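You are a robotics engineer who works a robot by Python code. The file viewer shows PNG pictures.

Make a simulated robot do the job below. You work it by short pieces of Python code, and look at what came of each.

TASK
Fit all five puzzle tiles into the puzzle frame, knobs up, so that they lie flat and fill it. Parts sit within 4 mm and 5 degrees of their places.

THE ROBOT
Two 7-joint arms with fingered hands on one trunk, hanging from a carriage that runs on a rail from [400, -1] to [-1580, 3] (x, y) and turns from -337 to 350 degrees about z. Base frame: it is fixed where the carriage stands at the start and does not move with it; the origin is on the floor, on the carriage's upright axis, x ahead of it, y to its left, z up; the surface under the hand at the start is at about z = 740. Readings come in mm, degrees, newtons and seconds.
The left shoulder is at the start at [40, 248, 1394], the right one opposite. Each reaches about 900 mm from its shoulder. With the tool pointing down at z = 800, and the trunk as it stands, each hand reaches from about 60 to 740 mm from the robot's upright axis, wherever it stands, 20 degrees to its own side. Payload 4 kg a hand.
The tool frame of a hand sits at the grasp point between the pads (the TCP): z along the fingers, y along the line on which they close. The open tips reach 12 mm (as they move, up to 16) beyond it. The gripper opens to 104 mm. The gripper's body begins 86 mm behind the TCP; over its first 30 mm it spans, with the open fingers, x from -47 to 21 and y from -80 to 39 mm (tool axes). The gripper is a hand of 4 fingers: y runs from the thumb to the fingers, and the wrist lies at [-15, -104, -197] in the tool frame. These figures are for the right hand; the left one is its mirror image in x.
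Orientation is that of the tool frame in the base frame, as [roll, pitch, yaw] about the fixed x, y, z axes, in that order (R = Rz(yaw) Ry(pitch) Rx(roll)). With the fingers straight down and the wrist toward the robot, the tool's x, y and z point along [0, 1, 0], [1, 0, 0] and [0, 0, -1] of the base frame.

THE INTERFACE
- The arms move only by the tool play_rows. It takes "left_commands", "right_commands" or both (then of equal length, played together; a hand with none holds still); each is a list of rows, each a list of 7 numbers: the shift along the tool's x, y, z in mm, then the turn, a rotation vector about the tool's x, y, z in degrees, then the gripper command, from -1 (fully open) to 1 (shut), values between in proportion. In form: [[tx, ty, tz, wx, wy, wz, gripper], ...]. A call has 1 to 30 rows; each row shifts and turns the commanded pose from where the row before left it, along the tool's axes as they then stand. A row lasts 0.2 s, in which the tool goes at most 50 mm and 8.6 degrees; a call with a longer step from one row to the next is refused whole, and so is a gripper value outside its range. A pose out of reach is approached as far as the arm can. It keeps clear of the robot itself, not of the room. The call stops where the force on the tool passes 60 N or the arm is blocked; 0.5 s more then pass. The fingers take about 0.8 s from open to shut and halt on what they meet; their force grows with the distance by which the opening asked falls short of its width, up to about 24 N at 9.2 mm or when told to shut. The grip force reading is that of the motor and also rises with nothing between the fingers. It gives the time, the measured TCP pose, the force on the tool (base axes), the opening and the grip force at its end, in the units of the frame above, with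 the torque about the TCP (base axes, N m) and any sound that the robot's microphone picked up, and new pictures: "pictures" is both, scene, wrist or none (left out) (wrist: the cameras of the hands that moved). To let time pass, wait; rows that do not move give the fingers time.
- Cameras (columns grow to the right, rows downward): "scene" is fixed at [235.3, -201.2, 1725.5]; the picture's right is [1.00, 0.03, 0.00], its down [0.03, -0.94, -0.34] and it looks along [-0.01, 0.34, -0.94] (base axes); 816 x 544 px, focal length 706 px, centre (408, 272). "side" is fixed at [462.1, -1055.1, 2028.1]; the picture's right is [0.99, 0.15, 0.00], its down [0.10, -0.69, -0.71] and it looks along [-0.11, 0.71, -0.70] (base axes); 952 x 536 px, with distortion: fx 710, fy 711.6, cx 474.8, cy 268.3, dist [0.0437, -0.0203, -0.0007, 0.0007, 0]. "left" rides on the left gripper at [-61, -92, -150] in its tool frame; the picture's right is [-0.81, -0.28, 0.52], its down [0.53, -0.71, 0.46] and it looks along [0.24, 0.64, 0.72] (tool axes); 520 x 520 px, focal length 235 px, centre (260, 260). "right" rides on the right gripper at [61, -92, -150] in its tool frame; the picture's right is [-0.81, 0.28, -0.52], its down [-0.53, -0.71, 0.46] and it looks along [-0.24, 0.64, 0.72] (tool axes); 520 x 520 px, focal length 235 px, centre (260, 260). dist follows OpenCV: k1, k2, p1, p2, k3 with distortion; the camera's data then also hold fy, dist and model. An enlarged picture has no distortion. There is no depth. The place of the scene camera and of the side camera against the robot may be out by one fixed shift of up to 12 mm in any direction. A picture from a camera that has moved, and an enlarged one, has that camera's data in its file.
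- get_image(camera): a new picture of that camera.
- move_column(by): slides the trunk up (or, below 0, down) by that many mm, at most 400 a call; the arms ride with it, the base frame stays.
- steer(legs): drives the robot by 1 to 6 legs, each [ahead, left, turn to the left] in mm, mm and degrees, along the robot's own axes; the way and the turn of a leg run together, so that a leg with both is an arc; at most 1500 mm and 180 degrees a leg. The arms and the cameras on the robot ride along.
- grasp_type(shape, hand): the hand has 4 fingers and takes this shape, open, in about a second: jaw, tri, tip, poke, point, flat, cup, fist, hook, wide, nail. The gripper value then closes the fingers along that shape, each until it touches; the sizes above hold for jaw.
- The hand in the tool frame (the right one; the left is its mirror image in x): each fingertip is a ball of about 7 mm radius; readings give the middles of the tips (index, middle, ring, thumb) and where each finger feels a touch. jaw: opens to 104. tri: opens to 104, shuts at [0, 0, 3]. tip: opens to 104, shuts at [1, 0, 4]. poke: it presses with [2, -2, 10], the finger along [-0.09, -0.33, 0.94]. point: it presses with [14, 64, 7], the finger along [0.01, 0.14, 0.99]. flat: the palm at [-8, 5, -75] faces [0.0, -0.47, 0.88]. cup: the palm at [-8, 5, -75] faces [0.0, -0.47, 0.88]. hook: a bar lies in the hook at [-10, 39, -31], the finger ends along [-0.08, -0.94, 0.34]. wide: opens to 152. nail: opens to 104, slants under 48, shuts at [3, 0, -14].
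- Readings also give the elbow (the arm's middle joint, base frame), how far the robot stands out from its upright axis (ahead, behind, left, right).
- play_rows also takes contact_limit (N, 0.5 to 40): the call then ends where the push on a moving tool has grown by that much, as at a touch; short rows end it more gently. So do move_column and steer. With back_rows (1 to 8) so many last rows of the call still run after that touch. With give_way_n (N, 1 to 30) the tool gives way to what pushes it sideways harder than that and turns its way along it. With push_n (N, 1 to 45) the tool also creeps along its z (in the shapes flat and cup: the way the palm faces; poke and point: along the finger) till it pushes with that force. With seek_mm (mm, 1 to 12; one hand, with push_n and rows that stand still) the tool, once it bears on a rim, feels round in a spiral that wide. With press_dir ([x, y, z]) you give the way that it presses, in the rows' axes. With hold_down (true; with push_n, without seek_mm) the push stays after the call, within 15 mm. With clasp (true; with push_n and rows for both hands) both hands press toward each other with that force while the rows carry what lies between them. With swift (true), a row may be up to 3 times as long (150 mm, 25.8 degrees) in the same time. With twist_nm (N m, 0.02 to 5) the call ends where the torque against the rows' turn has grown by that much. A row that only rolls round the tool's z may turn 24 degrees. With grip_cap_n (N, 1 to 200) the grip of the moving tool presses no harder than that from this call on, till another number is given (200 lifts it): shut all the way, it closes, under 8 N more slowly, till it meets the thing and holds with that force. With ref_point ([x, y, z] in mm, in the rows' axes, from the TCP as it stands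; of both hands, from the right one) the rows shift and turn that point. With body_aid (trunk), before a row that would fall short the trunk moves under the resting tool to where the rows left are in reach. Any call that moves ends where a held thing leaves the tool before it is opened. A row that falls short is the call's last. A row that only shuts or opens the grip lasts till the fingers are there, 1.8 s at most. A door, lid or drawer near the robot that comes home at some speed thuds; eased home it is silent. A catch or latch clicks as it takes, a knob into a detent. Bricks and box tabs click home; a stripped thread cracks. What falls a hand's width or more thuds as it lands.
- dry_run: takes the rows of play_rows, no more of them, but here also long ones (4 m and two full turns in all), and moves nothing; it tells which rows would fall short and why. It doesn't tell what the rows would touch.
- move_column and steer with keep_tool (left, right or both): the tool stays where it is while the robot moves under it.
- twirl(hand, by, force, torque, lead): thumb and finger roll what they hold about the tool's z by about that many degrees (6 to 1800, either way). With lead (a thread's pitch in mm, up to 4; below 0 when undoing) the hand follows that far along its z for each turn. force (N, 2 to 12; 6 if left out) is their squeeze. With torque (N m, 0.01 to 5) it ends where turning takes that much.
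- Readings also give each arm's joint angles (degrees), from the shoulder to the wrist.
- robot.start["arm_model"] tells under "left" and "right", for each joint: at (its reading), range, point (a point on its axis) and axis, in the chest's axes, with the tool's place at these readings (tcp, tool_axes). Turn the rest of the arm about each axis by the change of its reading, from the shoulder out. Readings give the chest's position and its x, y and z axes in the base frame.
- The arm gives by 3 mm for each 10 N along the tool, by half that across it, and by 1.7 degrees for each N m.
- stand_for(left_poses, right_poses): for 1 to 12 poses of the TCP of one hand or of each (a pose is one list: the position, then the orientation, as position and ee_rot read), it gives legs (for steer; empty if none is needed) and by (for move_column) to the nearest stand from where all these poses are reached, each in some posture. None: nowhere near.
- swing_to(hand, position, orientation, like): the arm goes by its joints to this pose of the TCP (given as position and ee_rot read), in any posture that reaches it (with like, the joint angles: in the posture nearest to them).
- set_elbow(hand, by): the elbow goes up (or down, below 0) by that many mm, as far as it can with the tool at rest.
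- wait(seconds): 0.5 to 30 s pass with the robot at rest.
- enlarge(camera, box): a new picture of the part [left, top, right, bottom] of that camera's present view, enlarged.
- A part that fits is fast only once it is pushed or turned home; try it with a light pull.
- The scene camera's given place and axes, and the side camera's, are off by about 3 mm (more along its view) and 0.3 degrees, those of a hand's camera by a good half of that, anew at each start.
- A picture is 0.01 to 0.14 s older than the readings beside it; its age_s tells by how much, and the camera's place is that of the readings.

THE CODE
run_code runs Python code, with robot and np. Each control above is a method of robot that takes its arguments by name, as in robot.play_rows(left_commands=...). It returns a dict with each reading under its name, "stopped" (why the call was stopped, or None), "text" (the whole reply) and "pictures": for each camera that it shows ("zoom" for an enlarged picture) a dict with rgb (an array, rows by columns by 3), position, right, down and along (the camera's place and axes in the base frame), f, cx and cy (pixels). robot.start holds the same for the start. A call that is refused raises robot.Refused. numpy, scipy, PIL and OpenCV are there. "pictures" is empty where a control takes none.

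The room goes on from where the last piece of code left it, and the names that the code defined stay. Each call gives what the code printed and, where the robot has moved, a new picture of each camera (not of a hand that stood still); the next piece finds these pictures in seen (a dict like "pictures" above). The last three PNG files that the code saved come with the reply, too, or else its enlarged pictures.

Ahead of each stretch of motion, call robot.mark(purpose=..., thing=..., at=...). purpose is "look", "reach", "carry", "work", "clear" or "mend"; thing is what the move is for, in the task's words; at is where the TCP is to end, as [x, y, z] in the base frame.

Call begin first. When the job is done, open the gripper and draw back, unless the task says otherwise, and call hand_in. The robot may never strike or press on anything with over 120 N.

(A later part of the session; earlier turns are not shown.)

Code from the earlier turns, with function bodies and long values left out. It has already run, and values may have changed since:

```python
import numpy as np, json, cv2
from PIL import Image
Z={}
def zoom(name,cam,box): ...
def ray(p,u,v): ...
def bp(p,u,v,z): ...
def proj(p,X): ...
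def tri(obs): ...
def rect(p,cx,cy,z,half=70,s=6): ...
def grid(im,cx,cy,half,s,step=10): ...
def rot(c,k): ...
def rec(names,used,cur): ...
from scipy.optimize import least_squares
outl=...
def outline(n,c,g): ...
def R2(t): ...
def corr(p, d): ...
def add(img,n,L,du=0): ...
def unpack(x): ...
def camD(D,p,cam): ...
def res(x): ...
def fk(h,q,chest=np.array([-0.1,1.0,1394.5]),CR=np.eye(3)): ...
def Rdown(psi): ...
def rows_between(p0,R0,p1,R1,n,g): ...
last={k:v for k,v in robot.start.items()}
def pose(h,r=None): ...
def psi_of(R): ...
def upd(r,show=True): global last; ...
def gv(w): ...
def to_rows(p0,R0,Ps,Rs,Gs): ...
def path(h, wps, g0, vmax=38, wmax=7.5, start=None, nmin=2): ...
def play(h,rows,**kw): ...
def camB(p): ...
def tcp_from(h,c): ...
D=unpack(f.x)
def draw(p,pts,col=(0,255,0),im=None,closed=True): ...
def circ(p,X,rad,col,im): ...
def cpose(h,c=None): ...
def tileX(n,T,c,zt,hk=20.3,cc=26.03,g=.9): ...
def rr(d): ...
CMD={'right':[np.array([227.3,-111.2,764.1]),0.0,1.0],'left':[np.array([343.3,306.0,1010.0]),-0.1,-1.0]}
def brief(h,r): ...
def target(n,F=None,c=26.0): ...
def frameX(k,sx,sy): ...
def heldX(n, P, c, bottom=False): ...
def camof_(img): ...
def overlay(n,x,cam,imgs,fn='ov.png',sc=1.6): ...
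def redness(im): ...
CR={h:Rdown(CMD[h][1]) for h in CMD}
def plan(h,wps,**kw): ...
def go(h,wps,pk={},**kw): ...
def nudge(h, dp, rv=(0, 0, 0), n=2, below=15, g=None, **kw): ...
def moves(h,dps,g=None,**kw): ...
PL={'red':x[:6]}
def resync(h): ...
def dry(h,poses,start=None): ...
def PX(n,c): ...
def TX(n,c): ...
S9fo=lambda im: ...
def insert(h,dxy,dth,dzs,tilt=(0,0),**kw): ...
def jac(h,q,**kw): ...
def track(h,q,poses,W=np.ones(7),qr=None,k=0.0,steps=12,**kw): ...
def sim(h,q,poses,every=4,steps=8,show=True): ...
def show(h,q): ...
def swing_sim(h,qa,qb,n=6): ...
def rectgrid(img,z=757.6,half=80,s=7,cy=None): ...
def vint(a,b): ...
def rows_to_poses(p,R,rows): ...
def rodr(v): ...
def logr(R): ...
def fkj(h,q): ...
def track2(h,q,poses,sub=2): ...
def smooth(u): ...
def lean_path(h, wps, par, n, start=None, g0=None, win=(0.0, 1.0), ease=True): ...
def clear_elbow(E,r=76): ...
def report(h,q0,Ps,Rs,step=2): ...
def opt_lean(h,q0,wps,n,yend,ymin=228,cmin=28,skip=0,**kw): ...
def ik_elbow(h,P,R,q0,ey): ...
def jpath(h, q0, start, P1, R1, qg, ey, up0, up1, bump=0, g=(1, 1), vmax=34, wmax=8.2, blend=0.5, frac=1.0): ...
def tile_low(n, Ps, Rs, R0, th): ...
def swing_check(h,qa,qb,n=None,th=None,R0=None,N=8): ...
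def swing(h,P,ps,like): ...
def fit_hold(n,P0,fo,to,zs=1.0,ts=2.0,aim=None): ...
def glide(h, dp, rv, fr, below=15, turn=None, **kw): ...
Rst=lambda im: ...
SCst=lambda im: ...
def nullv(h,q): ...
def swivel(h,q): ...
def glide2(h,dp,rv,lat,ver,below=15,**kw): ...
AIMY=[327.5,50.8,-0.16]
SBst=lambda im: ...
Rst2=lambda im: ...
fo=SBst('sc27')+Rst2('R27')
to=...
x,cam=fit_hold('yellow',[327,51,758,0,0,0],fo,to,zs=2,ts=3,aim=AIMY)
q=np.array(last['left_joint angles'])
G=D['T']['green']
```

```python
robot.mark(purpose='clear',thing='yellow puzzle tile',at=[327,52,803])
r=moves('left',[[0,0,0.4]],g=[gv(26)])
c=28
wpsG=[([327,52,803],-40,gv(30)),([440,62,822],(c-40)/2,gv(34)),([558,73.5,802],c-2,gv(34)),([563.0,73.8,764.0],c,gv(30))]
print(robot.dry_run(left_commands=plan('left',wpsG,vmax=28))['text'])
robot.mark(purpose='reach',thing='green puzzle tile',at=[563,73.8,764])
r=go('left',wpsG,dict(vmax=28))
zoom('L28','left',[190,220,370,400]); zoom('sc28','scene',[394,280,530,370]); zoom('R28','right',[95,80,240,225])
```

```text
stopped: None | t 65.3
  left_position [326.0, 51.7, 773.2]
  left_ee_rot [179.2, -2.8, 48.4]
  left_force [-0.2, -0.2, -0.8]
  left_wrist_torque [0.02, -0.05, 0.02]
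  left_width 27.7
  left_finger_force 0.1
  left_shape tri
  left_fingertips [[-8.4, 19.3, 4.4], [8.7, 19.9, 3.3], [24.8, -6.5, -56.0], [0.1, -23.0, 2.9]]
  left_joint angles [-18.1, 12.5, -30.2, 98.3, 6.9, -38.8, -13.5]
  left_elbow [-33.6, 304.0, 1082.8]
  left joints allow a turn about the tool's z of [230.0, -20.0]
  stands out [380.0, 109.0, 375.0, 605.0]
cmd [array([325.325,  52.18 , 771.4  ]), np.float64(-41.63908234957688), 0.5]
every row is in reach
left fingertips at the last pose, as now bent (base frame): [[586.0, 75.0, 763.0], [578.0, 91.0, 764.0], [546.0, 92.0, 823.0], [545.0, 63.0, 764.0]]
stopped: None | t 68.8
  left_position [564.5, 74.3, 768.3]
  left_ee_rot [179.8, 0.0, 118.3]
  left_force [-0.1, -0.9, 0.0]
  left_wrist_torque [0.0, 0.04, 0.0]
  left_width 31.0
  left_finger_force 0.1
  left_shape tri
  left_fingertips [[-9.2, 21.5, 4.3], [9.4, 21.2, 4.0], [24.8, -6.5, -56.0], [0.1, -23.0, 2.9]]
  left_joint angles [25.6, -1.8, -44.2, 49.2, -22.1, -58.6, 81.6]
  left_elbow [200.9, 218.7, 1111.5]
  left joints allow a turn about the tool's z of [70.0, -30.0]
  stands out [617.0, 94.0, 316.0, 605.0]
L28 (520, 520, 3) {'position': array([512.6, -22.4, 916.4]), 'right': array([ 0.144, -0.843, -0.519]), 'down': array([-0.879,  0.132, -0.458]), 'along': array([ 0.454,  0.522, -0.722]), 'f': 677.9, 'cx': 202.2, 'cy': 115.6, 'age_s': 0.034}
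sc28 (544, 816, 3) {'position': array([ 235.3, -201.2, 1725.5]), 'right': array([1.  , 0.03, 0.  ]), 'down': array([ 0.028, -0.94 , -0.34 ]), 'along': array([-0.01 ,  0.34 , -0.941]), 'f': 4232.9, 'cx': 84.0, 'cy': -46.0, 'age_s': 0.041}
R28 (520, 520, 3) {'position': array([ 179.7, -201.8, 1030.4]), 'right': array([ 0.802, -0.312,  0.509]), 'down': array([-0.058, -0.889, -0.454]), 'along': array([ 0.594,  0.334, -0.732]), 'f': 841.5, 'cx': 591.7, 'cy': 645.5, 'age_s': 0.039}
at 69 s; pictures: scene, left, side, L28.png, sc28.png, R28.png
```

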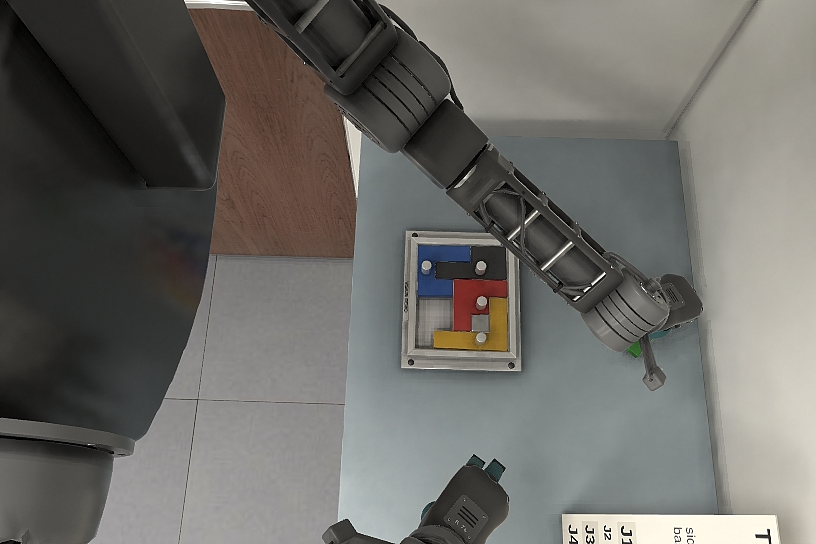

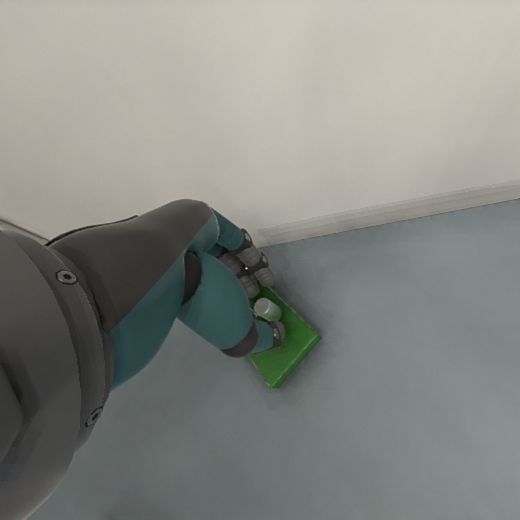

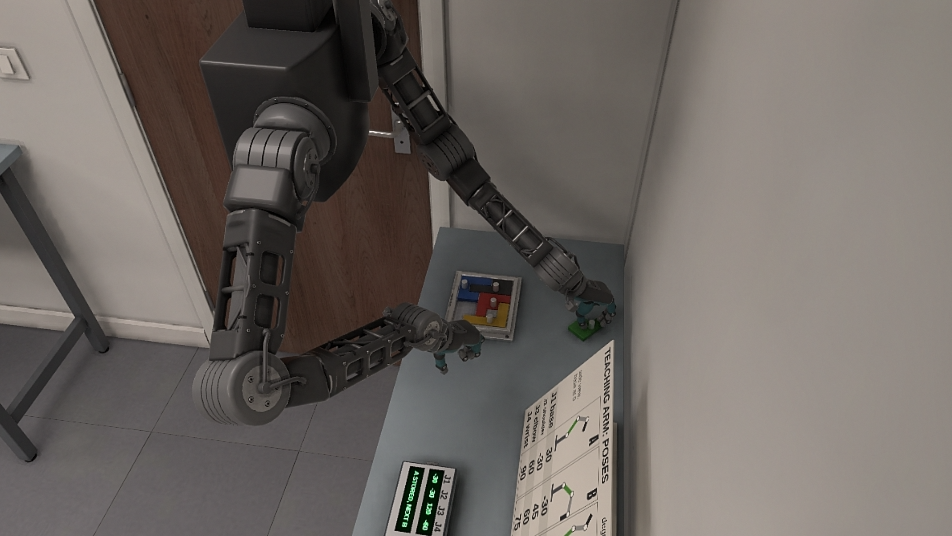

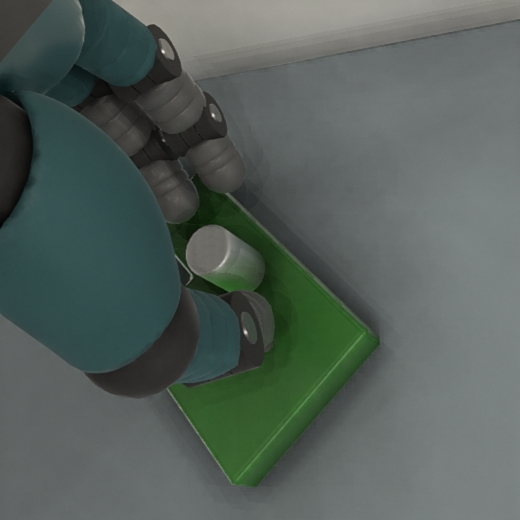

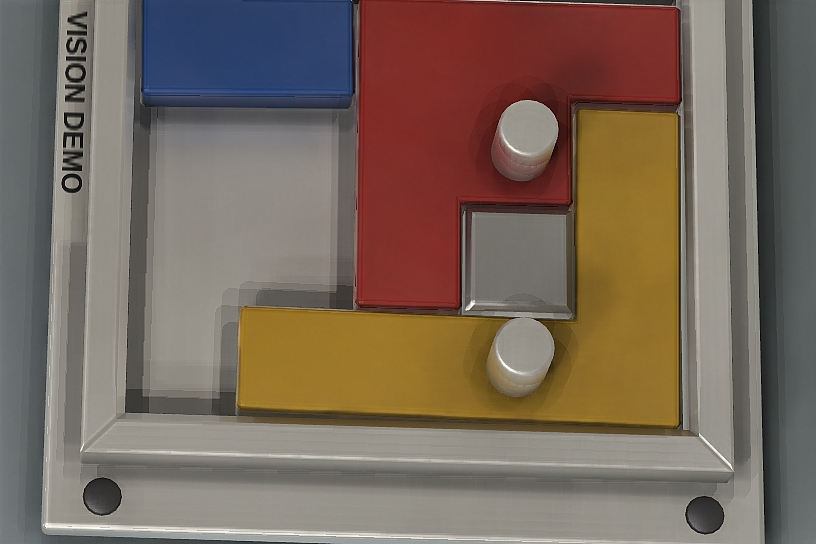

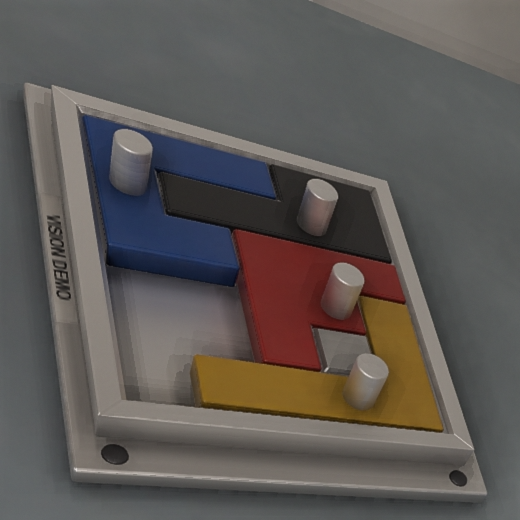

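```python
SB2=lambda im:[(im,frameX('o',-1,-1),(81,451)),(im,frameX('o',1,-1),(733,471)),(im,frameX('s',-1,-1),(102,496)),(im,frameX('s',1,-1),(705,515))]
to=[('sc28',c,0,uv) for c,uv in {(0,1):(240,306),(0,0):(237,410),(4,0):(681,428),(4,3):(679,111),(3,3):(578,109),(3,1):(577,321),'k':(524,343)}.items()]
x,_=fit_hold('yellow',[327,51,757.6,0,0,0],SB2('sc28'),to,zs=.3,ts=.1); PL['yellow']=x[:6]
# knob against the hand: compare with the gripped yellow and black tiles
def rel_knob(img,n,obs,th):
    q=dict(Z[img]); q=corr(q,D['C']['left']); p,R=cpose('left',Z[img])
    f_=least_squares(lambda v:np.concatenate([proj(q,heldX(n,np.r_[v,0,0],c))-uv for c,uv in obs.items()]),np.r_[p[:2],750,th])
    return R.T@(f_.x[:3]-p),f_.x[3]-psi_of(R),f_.fun.round(1)
print('black',rel_knob('L16','black',{'k':(204,237),(4,2):(376,82),(4,1):(434,124),(2,1):(293,262),(2,0):(353,334),(0,0):(209,466)},0))
print('yellow',rel_knob('L23','yellow',{'k':(205,230),(0,0):(476,277),(0,1):(451,383),(4,3):(62,427),(3,3):(114,461)},30))
print('green',rel_knob('L28','green',{'k':(209,248),(0,0):(368,332),(0,2):(233,484),(2,1):(193,278)},49))
Image.fromarray(rectgrid('sc28',cy=85,half=72,s=9)).save('rect2.png')
```

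```text
tile [326.211  50.504 757.667  -0.855  -0.     -0.012] +- [0.205 0.23  0.304 0.19  0.099 0.099]
cam [ 0.    -0.     0.     0.     0.     0.     0.025 -0.068  0.     0.     0.     0.     0.     0.     0.     0.   ]
res static [ 0.3 -0.5  0.1 -0.4 -0.1  0.4 -0.2  0.2]
res tile [ 1.4  0.4  1.2 -1.7 -0.7 -1.2 -0.2  1.2 -0.7 -0.2 -0.7 -0.2  0.1  2.3]
to go: dx,dy,dth [0.719 0.604 0.692]
black (array([ 0.922, -0.171, 14.838]), np.float64(-75.05365695489826), array([-0.8, -0.9, -0.6, -1.1, -0.2,  3.5,  1. , -2.2,  0.6, -0.8,  0.1,  1.3]))
yellow (array([ 0.49 ,  0.9  , 15.016]), np.float64(44.89016601196788), array([-1.7,  2.8,  2.5,  1.1, -1. , -2.4, -1.9, -2. ,  1.8,  0.6]))
green (array([ 1.441, -3.342, 16.563]), np.float64(20.98529383089056), array([-1. ,  0.9, -0.8, -0. ,  0.8,  0.7,  1.2, -1.9]))
at 69 s; pictures: rect2.png
```

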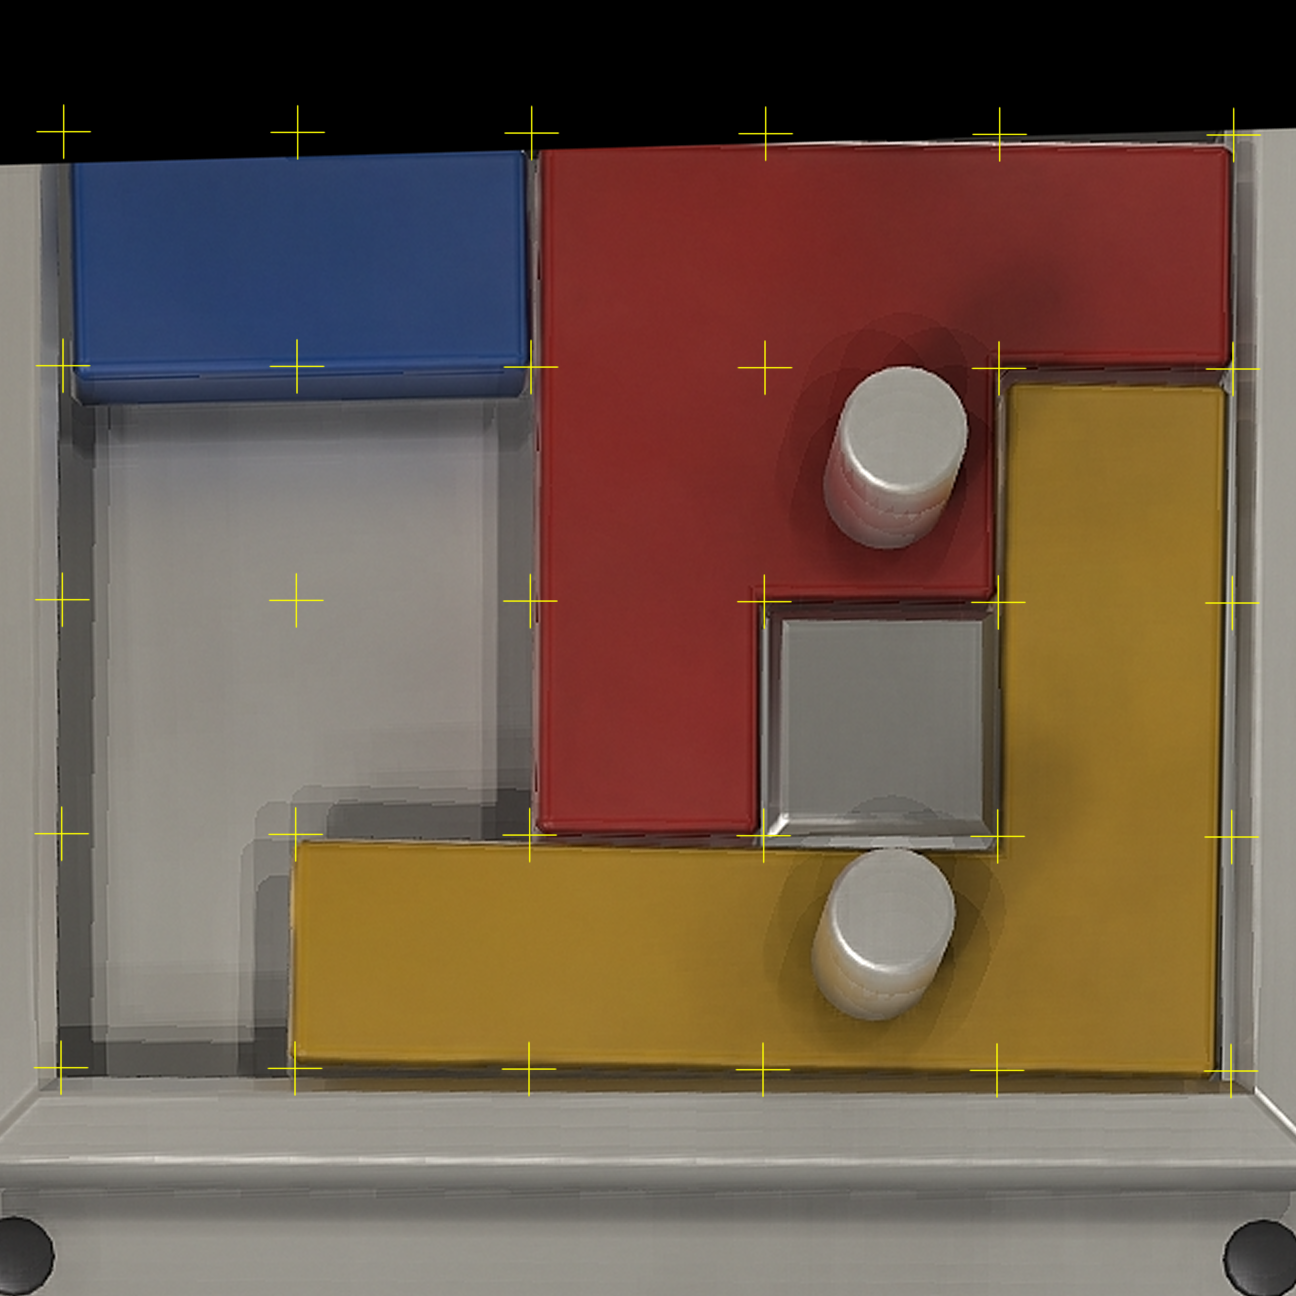

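```python
resync('left')
r=moves('left',[[-2.0,-0.6,-0.9],[-0.8,-0.2,-0.4],[0,0,0]],g=[gv(27),gv(22),1],grip_cap_n=10)
zoom('L29','left',[190,220,370,400])
```

```text
stopped: None | t 71.2
  left_position [559.5, 71.9, 765.8]
  left_ee_rot [179.9, 0.0, 118.2]
  left_force [0.3, -0.6, 0.5]
  left_wrist_torque [0.03, -0.04, 0.03]
  left_width 5.4
  left_finger_force 6.9
  left_shape tri
  left_fingertips [[-9.2, 10.0, 4.0], [8.2, 8.8, 3.9], [25.3, -7.1, -57.7], [-0.5, -11.7, 2.7]]
  left_touch [[-5.7, 6.0, 3.9], [3.8, 5.1, 5.6], None, [-1.8, -5.7, 2.7]]
  left_joint angles [24.9, -1.7, -44.2, 49.9, -22.4, -58.9, 81.8]
  left_elbow [197.1, 217.2, 1109.6]
  left joints allow a turn about the tool's z of [70.0, -30.0]
  stands out [604.0, 94.0, 316.0, 605.0]
cmd [array([560.2,  73. , 762.7]), np.float64(28.299999999999994), 1]
L29 (520, 520, 3) {'position': array([507.8, -24.1, 915.7]), 'right': array([ 0.141, -0.844, -0.518]), 'down': array([-0.88 ,  0.133, -0.456]), 'along': array([ 0.454,  0.52 , -0.724]), 'f': 677.9, 'cx': 202.2, 'cy': 115.6, 'age_s': 0.043}
at 71 s; pictures: scene, left, side, L29.png
```

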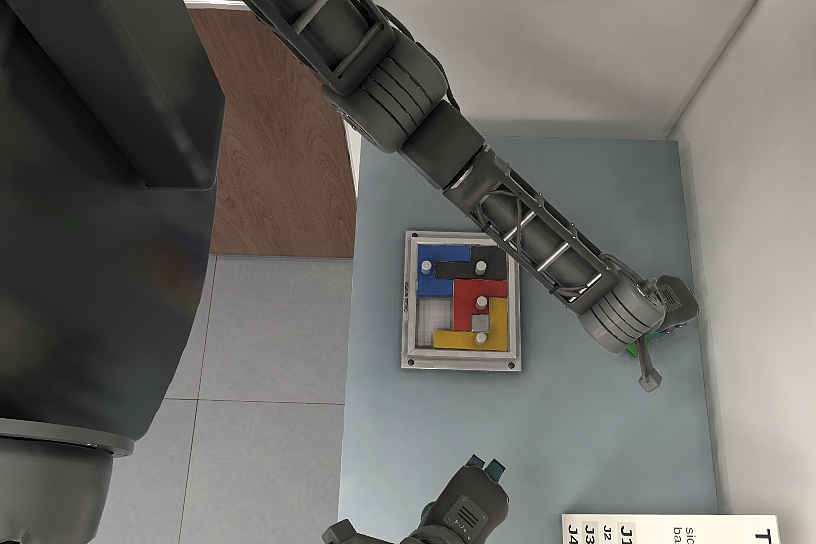

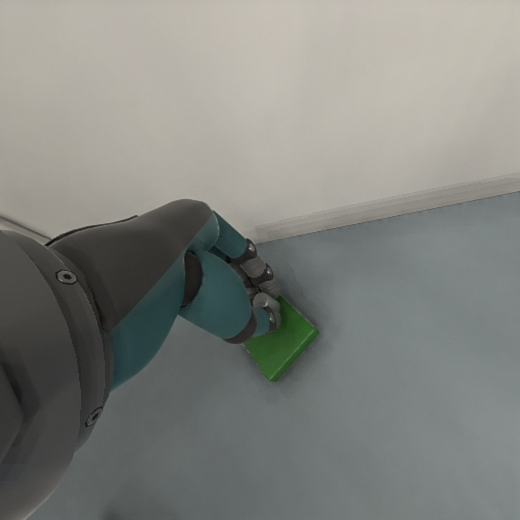

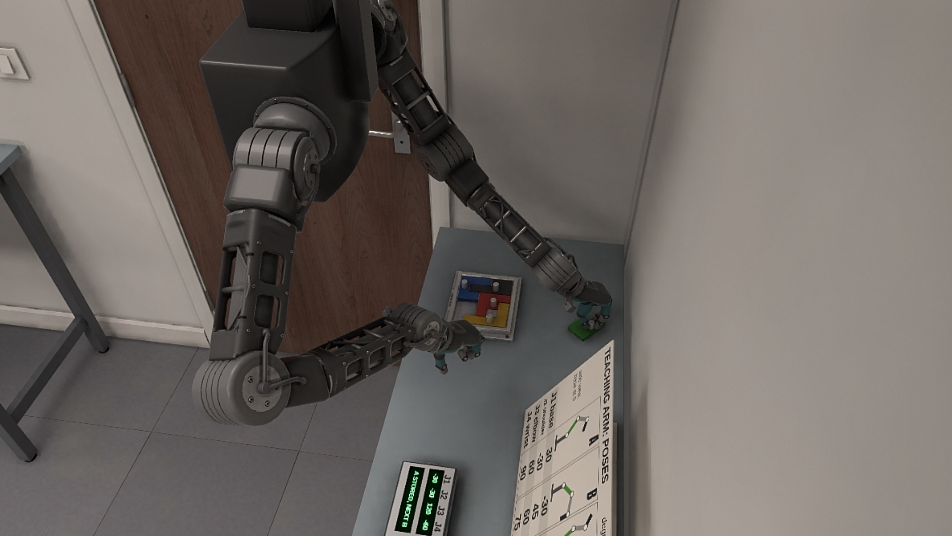

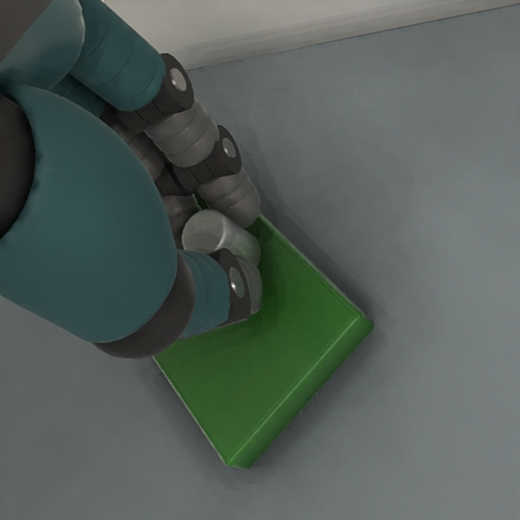

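```python
print(rel_knob('L29','green',{'k':(204,232),(0,0):(360,315),(0,2):(225,463)},49))
q=np.array(last['left_joint angles'])
wpsL=[([558,73,792],27.5,1),([525,74,868],18,1)]
rows=plan('left',wpsL,vmax=26); PS=rows_to_poses(CMD['left'][0],CR['left'],rows)
Q=report('left',q,[a for a,_ in PS],[a for _,a in PS],2)
print(robot.dry_run(left_commands=rows)['text'])
qb=ik_elbow('left',np.array([248.4,76.6,855.]),Rdown(-111.3),np.array([-15,10,-22,110,43,-85,-90.]),295)
swing_check('left',Q[-1],qb,'green',49.3-10.3,Rdown(18))
```

```text
(array([ 0.502,  1.284, 15.437]), np.float64(19.804802816325203), array([-0.1, -0.5, -0.4,  0.4,  0.4,  0.1]))
1 [560.  73. 773.] psi 28 tilt 0 elb [ 193.  222. 1108.] clr 136 wr [460.  37. 970.] [ 24.  -1. -44.  52. -22. -60.  81.]
3 [552.  73. 817.] psi 26 tilt 0 elb [ 177.  247. 1099.] clr 111 wr [ 451.   41. 1015.] [ 21.   3. -44.  67. -19. -67.  74.]
5 [531.  74. 859.] psi 20 tilt 0 elb [ 158.  277. 1092.] clr 81 wr [ 428.   53. 1056.] [ 17.   9. -44.  82. -15. -72.  67.]
6 [525.  74. 868.] psi 18 tilt 0 elb [ 154.  285. 1091.] clr 73 wr [ 421.   56. 1065.] [ 17.  10. -44.  85. -14. -73.  65.]
every row is in reach
left fingertips at the last pose, as now bent (base frame): [[538.0, 69.0, 867.0], [532.0, 84.0, 867.0], [512.0, 96.0, 928.0], [515.0, 70.0, 868.0]]
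  tcp [525.  74. 868.] psi 18 tilt 0 elbow [ 154.  285. 1091.] clr [73.] wrist [ 421.   56. 1065.] [ 17.  10. -44.  85. -14. -73.  65.]
  tcp [477.  75. 850.] psi 5 tilt 11 elbow [ 132.  286. 1084.] clr [71.] wrist [ 407.   66. 1062.] [ 12.  10. -41.  88.  -8. -75.  46.]
  tcp [431.  77. 839.] psi -10 tilt 19 elbow [ 110.  287. 1078.] clr [56.] wrist [ 393.   77. 1059.] [  8.  10. -38.  91.  -1. -77.  26.]
  tcp [389.  79. 834.] psi -27 tilt 24 elbow [  87.  288. 1074.] clr [45.] wrist [ 378.   90. 1057.] [  4.  10. -35.  95.   6. -80.   7.]
  tcp [352.  81. 832.] psi -46 tilt 26 elbow [  64.  290. 1072.] clr [37.] wrist [ 364.  104. 1055.] [ -0.  10. -32.  98.  13. -82. -12.]
  tcp [320.  82. 834.] psi -65 tilt 24 elbow [  41.  291. 1071.] clr [34.] wrist [ 349.  119. 1053.] [ -5.  10. -29. 101.  20. -84. -32.]
  tcp [293.  83. 838.] psi -82 tilt 19 elbow [  18.  292. 1072.] clr [33.] wrist [ 333.  135. 1052.] [ -9.  10. -26. 104.  27. -86. -51.]
  tcp [269.  81. 845.] psi -97 tilt 11 elbow [  -5.  294. 1075.] clr [33.] wrist [ 317.  151. 1052.] [-13.  10. -22. 107.  33. -88. -70.]
  tcp [248.  77. 855.] psi -111 tilt 0 elbow [ -28.  295. 1079.] clr [34.] wrist [ 300.  168. 1052.] [-17.  10. -19. 110.  40. -90. -90.]
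  tile low [841. 817. 801. 793. 790. 794. 800. 811. 828.]
at 71 s; pictures: scene, side
```

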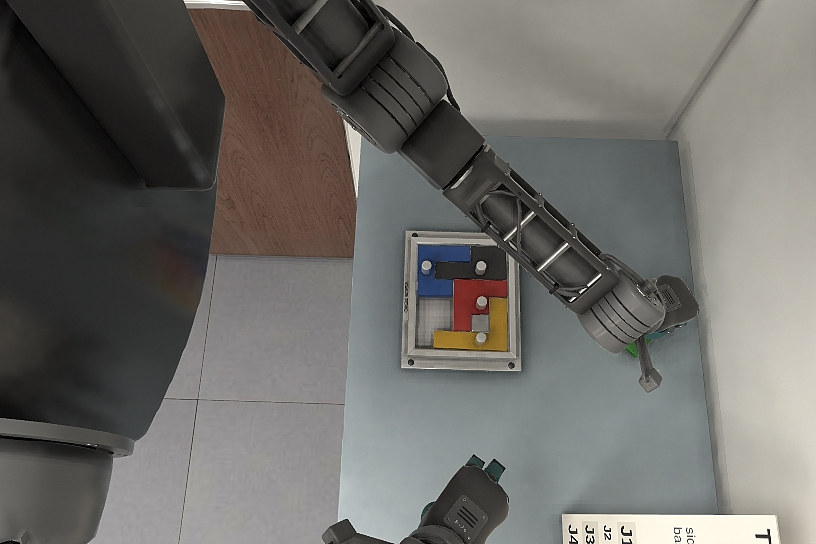

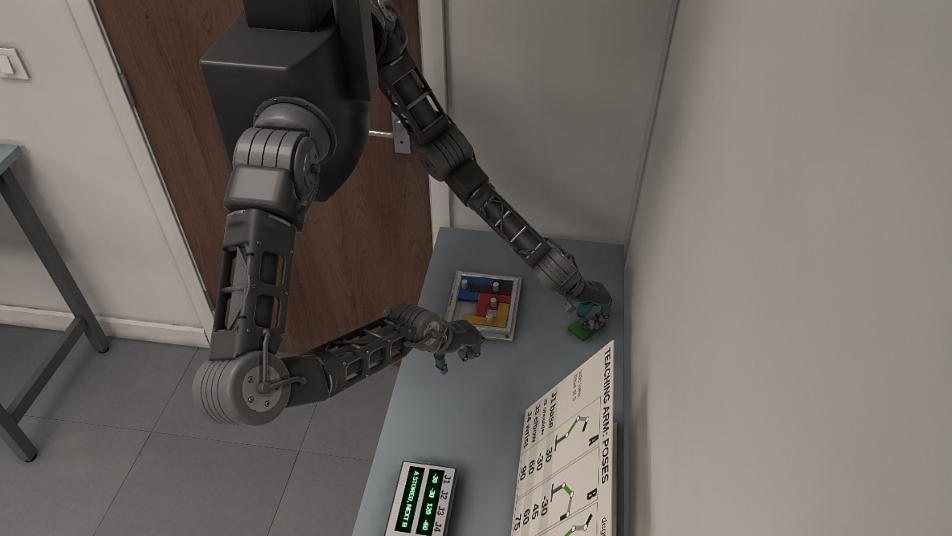

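```python
robot.mark(purpose='carry',thing='green puzzle tile',at=[248.3,77.5,772])
r=go('left',[([558,73,792],27.5,1),([525,74,878],18,1)],dict(vmax=26))
qa=np.array(last['left_joint angles'])
qb=ik_elbow('left',np.array([248.3,77.5,865.]),Rdown(-110),np.array([-15,10,-22,110,43,-85,-90.]),292)
swing_check('left',qa,qb,'green',19.8+18,Rdown(18))
E=np.array([fkj('left',qa+(qb-qa)*a)[3][3] for a in np.linspace(0,1,21)])
PR=[fkj('left',qa+(qb-qa)*a)[:2] for a in np.linspace(0,1,21)]
low=tile_low('green',[a for a,_ in PR],[a for _,a in PR],Rdown(18),37.8).min()
if clear_elbow(E).min()>15 and low>793 and r['stopped'] is None and r['left_width']>3:
    r=swing('left',[248.3,77.5,865],-110,qb)
    zoom('L30','left',[190,220,370,400]); zoom('sc30','scene',[394,270,530,360]); zoom('R30','right',[70,60,240,230])
```

```text
stopped: None | t 72.9
  left_position [525.8, 73.8, 882.8]
  left_ee_rot [179.8, 0.5, 107.6]
  left_force [0.4, -0.6, -0.4]
  left_wrist_torque [-0.04, 0.02, 0.04]
  left_width 4.2
  left_finger_force 10.4
  left_shape tri
  left_fingertips [[-9.2, 10.0, 4.0], [9.5, 7.9, 4.0], [25.1, -3.8, -65.3], [0.3, -11.7, 3.5]]
  left_touch [[-6.3, 6.2, 4.2], [4.7, 5.5, 3.2], None, [-0.7, -6.7, 2.9]]
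  left_joint angles [16.6, 10.6, -43.6, 87.8, -13.6, -74.3, 63.8]
  left_elbow [152.6, 287.9, 1093.2]
  left joints allow a turn about the tool's z of [170.0, -60.0]
  stands out [572.0, 94.0, 364.0, 605.0]
  tcp [527.  75. 883.] psi 18 tilt 1 elbow [ 153.  288. 1092.] clr [70.] wrist [ 422.   59. 1080.] [ 17.  11. -44.  88. -14. -74.  64.]
  tcp [479.  75. 864.] psi 5 tilt 10 elbow [ 131.  288. 1084.] clr [69.] wrist [ 407.   68. 1076.] [ 12.  10. -40.  91.  -7. -76.  45.]
  tcp [433.  77. 853.] psi -10 tilt 18 elbow [ 109.  289. 1078.] clr [54.] wrist [ 393.   80. 1073.] [  8.  10. -37.  94.  -0. -79.  26.]
  tcp [392.  79. 847.] psi -27 tilt 23 elbow [  85.  289. 1074.] clr [43.] wrist [ 378.   92. 1070.] [  4.  10. -34.  97.   6. -81.   7.]
  tcp [354.  81. 845.] psi -46 tilt 25 elbow [  62.  290. 1072.] clr [37.] wrist [ 363.  106. 1067.] [ -1.  10. -31. 100.  13. -83. -12.]
  tcp [322.  82. 846.] psi -64 tilt 23 elbow [  38.  290. 1071.] clr [35.] wrist [ 348.  121. 1065.] [ -5.  10. -28. 103.  20. -85. -31.]
  tcp [294.  82. 850.] psi -81 tilt 18 elbow [  14.  291. 1072.] clr [35.] wrist [ 332.  137. 1063.] [ -9.  10. -25. 106.  26. -87. -50.]
  tcp [269.  81. 856.] psi -96 tilt 10 elbow [  -9.  291. 1075.] clr [35.] wrist [ 315.  153. 1062.] [-14.   9. -21. 109.  33. -89. -69.]
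  tcp [248.  78. 865.] psi -110 tilt 0 elbow [ -33.  292. 1080.] clr [37.] wrist [ 298.  170. 1062.] [-18.   9. -18. 112.  40. -91. -88.]
  tile low [856. 832. 815. 806. 804. 806. 812. 822. 838.]
stopped: None | t 76.7
  left_position [247.3, 77.5, 865.5]
  left_ee_rot [179.8, 0.0, -19.6]
  left_force [-0.7, -0.3, -1.7]
  left_wrist_torque [-0.04, 0.04, 0.01]
  left_width 4.1
  left_finger_force 10.3
  left_shape tri
  left_fingertips [[-8.2, 10.2, 4.4], [9.5, 7.9, 4.0], [25.1, -3.8, -65.3], [0.3, -11.7, 3.5]]
  left_touch [[-5.7, 6.7, 3.6], [5.4, 4.9, 3.7], None, [0.5, -6.1, 2.7]]
  left_joint angles [-17.3, 12.4, -20.2, 112.5, 42.3, -89.4, -86.1]
  left_elbow [-28.2, 310.6, 1079.5]
  stands out [353.0, 95.0, 374.0, 605.0]
L30 (520, 520, 3) {'position': array([ 220.3,  186.8, 1015.5]), 'right': array([-0.67 ,  0.531, -0.519]), 'down': array([ 0.743,  0.489, -0.457]), 'along': array([ 0.011, -0.692, -0.722]), 'f': 677.9, 'cx': 202.2, 'cy': 115.6, 'age_s': 0.037}
sc30 (544, 816, 3) {'position': array([ 235.3, -201.2, 1725.5]), 'right': array([1.  , 0.03, 0.  ]), 'down': array([ 0.028, -0.94 , -0.34 ]), 'along': array([-0.01 ,  0.34 , -0.941]), 'f': 4232.9, 'cx': 84.0, 'cy': 14.0, 'age_s': 0.044}
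R30 (520, 520, 3) {'position': array([ 179.5, -201.8, 1030.5]), 'right': array([ 0.802, -0.312,  0.509]), 'down': array([-0.058, -0.889, -0.454]), 'along': array([ 0.594,  0.334, -0.732]), 'f': 717.7, 'cx': 581.2, 'cy': 611.8, 'age_s': 0.042}
at 77 s; pictures: scene, left, side, L30.png, sc30.png, R30.png
```

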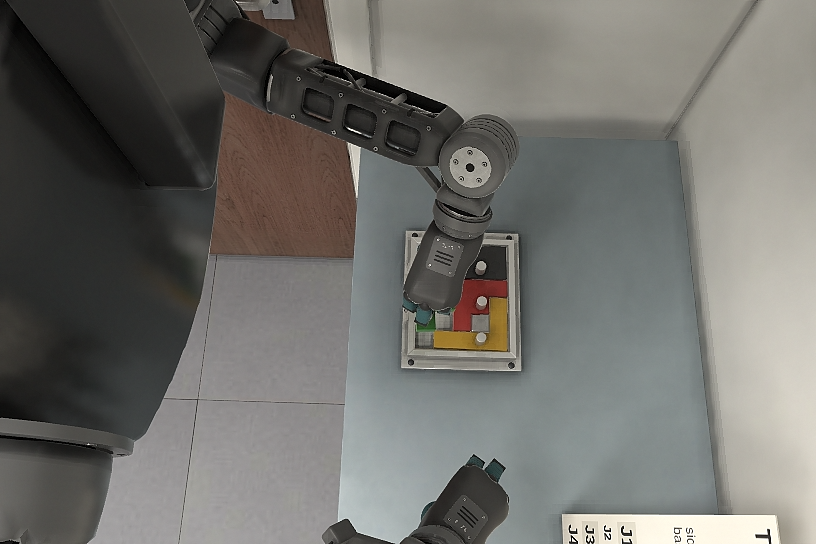

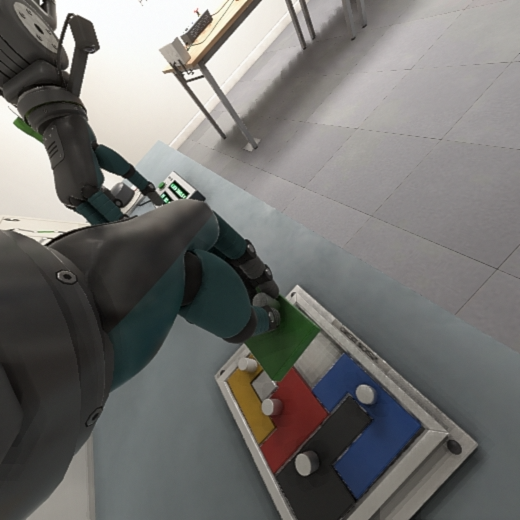

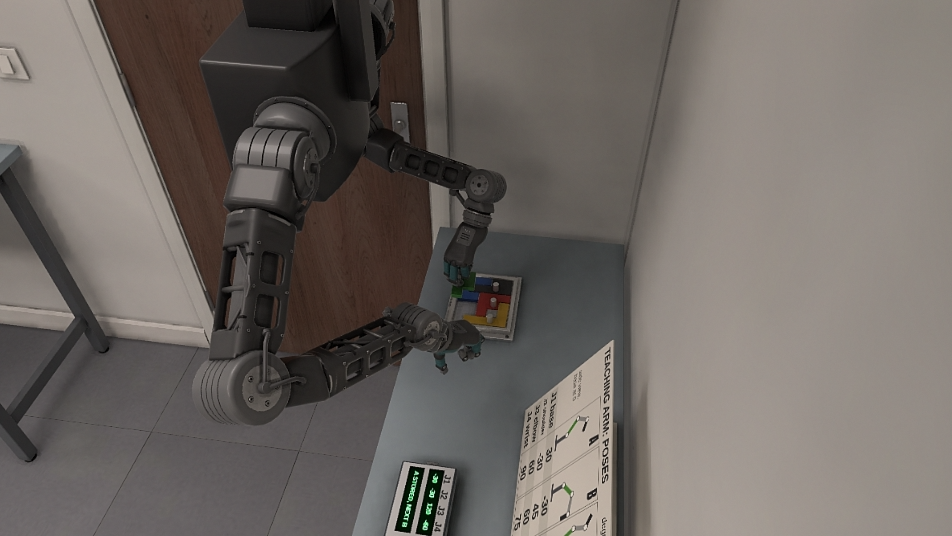

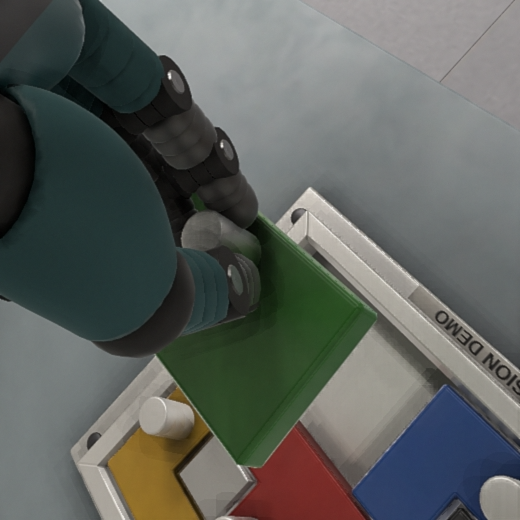

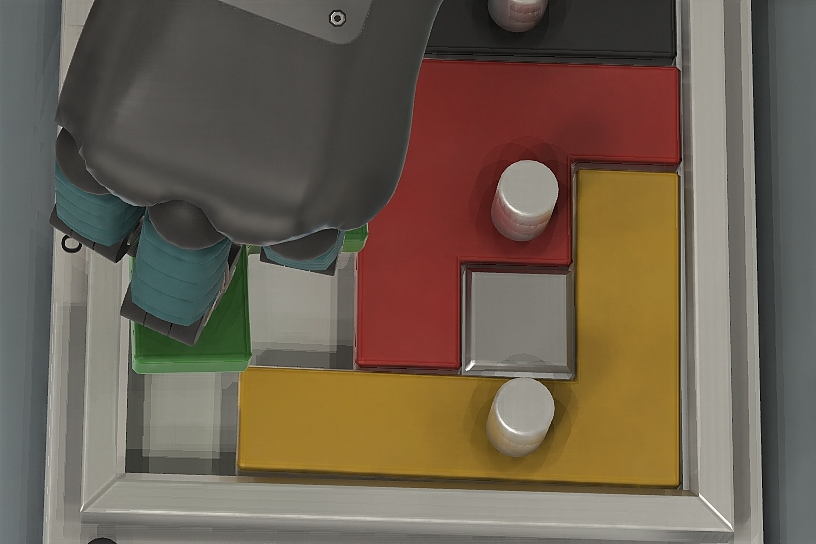

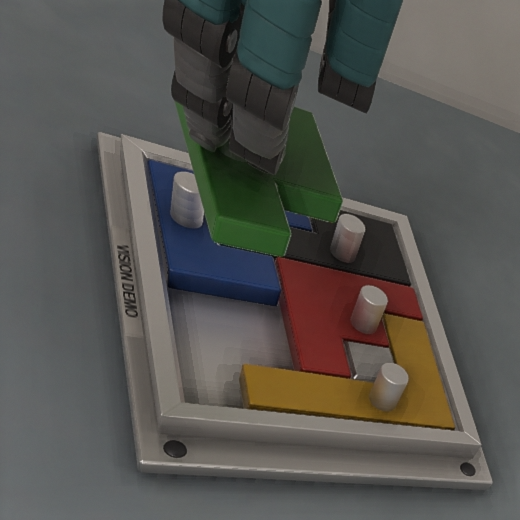

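```python
AIMG=[248.35,76.55,270.0]
SB3=lambda im:[(im,frameX('o',-1,-1),(81,511)),(im,frameX('o',1,-1),(733,531)),(im,PX('yellow','k'),(524,403))]
fo=[('L30',PX('yellow','k'),(153,415)),('L30',PX('blue',(0,3)),(447,384)),('L30',PX('blue',(0,1)),(353,492)),('L30',frameX('o',-1,-1),(307,210)),('L30',frameX('o',1,-1),(77,463)),('L30',PX('yellow',(4,0)),(107,461))]+SB3('sc30')+[
('R30',frameX('o',-1,1),(121,135)),('R30',PX('red','k'),(372,296)),('R30',PX('yellow','k'),(394,374)),('R30',PX('black','k'),(351,223)),('R30',frameX('o',-1,-1),(160,415)),('R30',frameX('o',1,-1),(481,444)),('R30',frameX('s',-1,-1),(175,448)),('R30',frameX('s',1,-1),(468,469))]
to=[('L30',(0,0),0,(364,305)),('L30',(0,2),0,(238,464)),('L30','k',0,(203,232)),('L30',(0,0),1,(377,316)),('L30',(0,2),1,(257,467)),
('sc30',(3,0),0,(133,359)),('sc30',(3,1),0,(251,359)),('sc30',(2,2),0,(367,233)),
('R30',(3,0),0,(218,218)),('R30',(3,1),0,(290,229)),('R30',(2,1),0,(275,183)),('R30',(2,2),0,(341,200)),('R30',(0,2),0,(311,112)),('R30',(3,0),1,(212,241)),('R30',(3,1),1,(284,255)),('R30',(2,2),1,(335,221))]
x,cam=fit_hold('green',[248,77,850,270,0,0],fo,to,zs=1.5,aim=AIMG)
```

```text
tile [246.921  78.101 850.113 273.36   -0.157   0.643] +- [0.18  0.24  0.371 0.227 0.572 0.566]
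cam [ 0.373  0.884  0.578 -0.058  0.033  0.003  0.051  0.053  0.    -0.     1.557 -0.718  0.031  0.116  0.044  0.093]
res static [ 0.1 -0.4 -0.8 -0.1 -2.  -0.2  0.8 -0.   0.9 -0.   0.1  1.8  0.2 -1.  -0.1 -0.9  0.   2.9 -0.4 -0.4  1.5 -0.4 -0.2 -0.8  0.4  0.7  1.3 -0.  -1.1  0.1 -0.4
  1.1 -1.2 -0.2]
res tile [-0.4  0.5 -0.6 -0.3 -0.1 -0.5  1.3  0.3  1.1 -0.1  1.9  0.5 -0.7 -1.5 -0.6  1.9 -0.2 -2.3  0.5  0.9 -0.7 -2.1  1.2 -1.7  0.1 -0.2  0.5  1.2 -0.1  1.  -0.1
  0.9]
to go: dx,dy,dth [ 1.429 -1.551 -3.36 ]
at 77 s; pictures: none, as the robot has not moved
```

```python
r=glide('left',[0.7,-1.4,772.3-x[2]],[0.1,-0.4,-3.36],[9,17,20,16,9,4,2,0.8],turn=5)
zoom('L31','left',[190,220,370,400]); zoom('sc31','scene',[394,280,530,370]); zoom('R31','right',[100,125,190,215])
```

```text
stopped: None | t 78.6
  left_position [247.3, 75.6, 787.5]
  left_ee_rot [-179.7, -0.2, -23.1]
  left_force [-0.4, -0.6, -1.9]
  left_wrist_torque [-0.01, 0.03, 0.01]
  left_width 4.1
  left_finger_force 9.6
  left_shape tri
  left_fingertips [[-8.2, 10.2, 4.4], [9.5, 7.9, 4.0], [25.1, -3.8, -65.3], [0.3, -11.7, 3.5]]
  left_touch [[-4.3, 6.5, 4.2], [5.9, 5.6, 3.8], None, [-0.5, -5.9, 3.2]]
  left_joint angles [-13.1, 13.6, -24.7, 97.5, 43.9, -80.0, -93.9]
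  left_elbow [-5.4, 312.6, 1077.7]
  left joints allow a turn about the tool's z of [180.0, -60.0]
  stands out [357.0, 94.0, 383.0, 605.0]
cmd [array([248.895,  76.077, 787.187]), np.float64(-113.35931154022786), 1]
L31 (520, 520, 3) {'position': array([227.3, 184.8, 938.8]), 'right': array([-0.634,  0.573, -0.519]), 'down': array([ 0.773,  0.448, -0.45 ]), 'along': array([-0.025, -0.686, -0.727]), 'f': 677.9, 'cx': 202.2, 'cy': 115.6, 'age_s': 0.021}
sc31 (544, 816, 3) {'position': array([ 235.3, -201.2, 1725.5]), 'right': array([1.  , 0.03, 0.  ]), 'down': array([ 0.028, -0.94 , -0.34 ]), 'along': array([-0.01 ,  0.34 , -0.941]), 'f': 4232.9, 'cx': 84.0, 'cy': -46.0, 'age_s': 0.062}
R31 (520, 520, 3) {'position': array([ 179.4, -201.9, 1030.4]), 'right': array([ 0.802, -0.312,  0.509]), 'down': array([-0.058, -0.889, -0.454]), 'along': array([ 0.594,  0.334, -0.732]), 'f': 1355.7, 'cx': 924.4, 'cy': 780.0, 'age_s': 0.026}
at 79 s; pictures: scene, left, side, L31.png, sc31.png, R31.png
```

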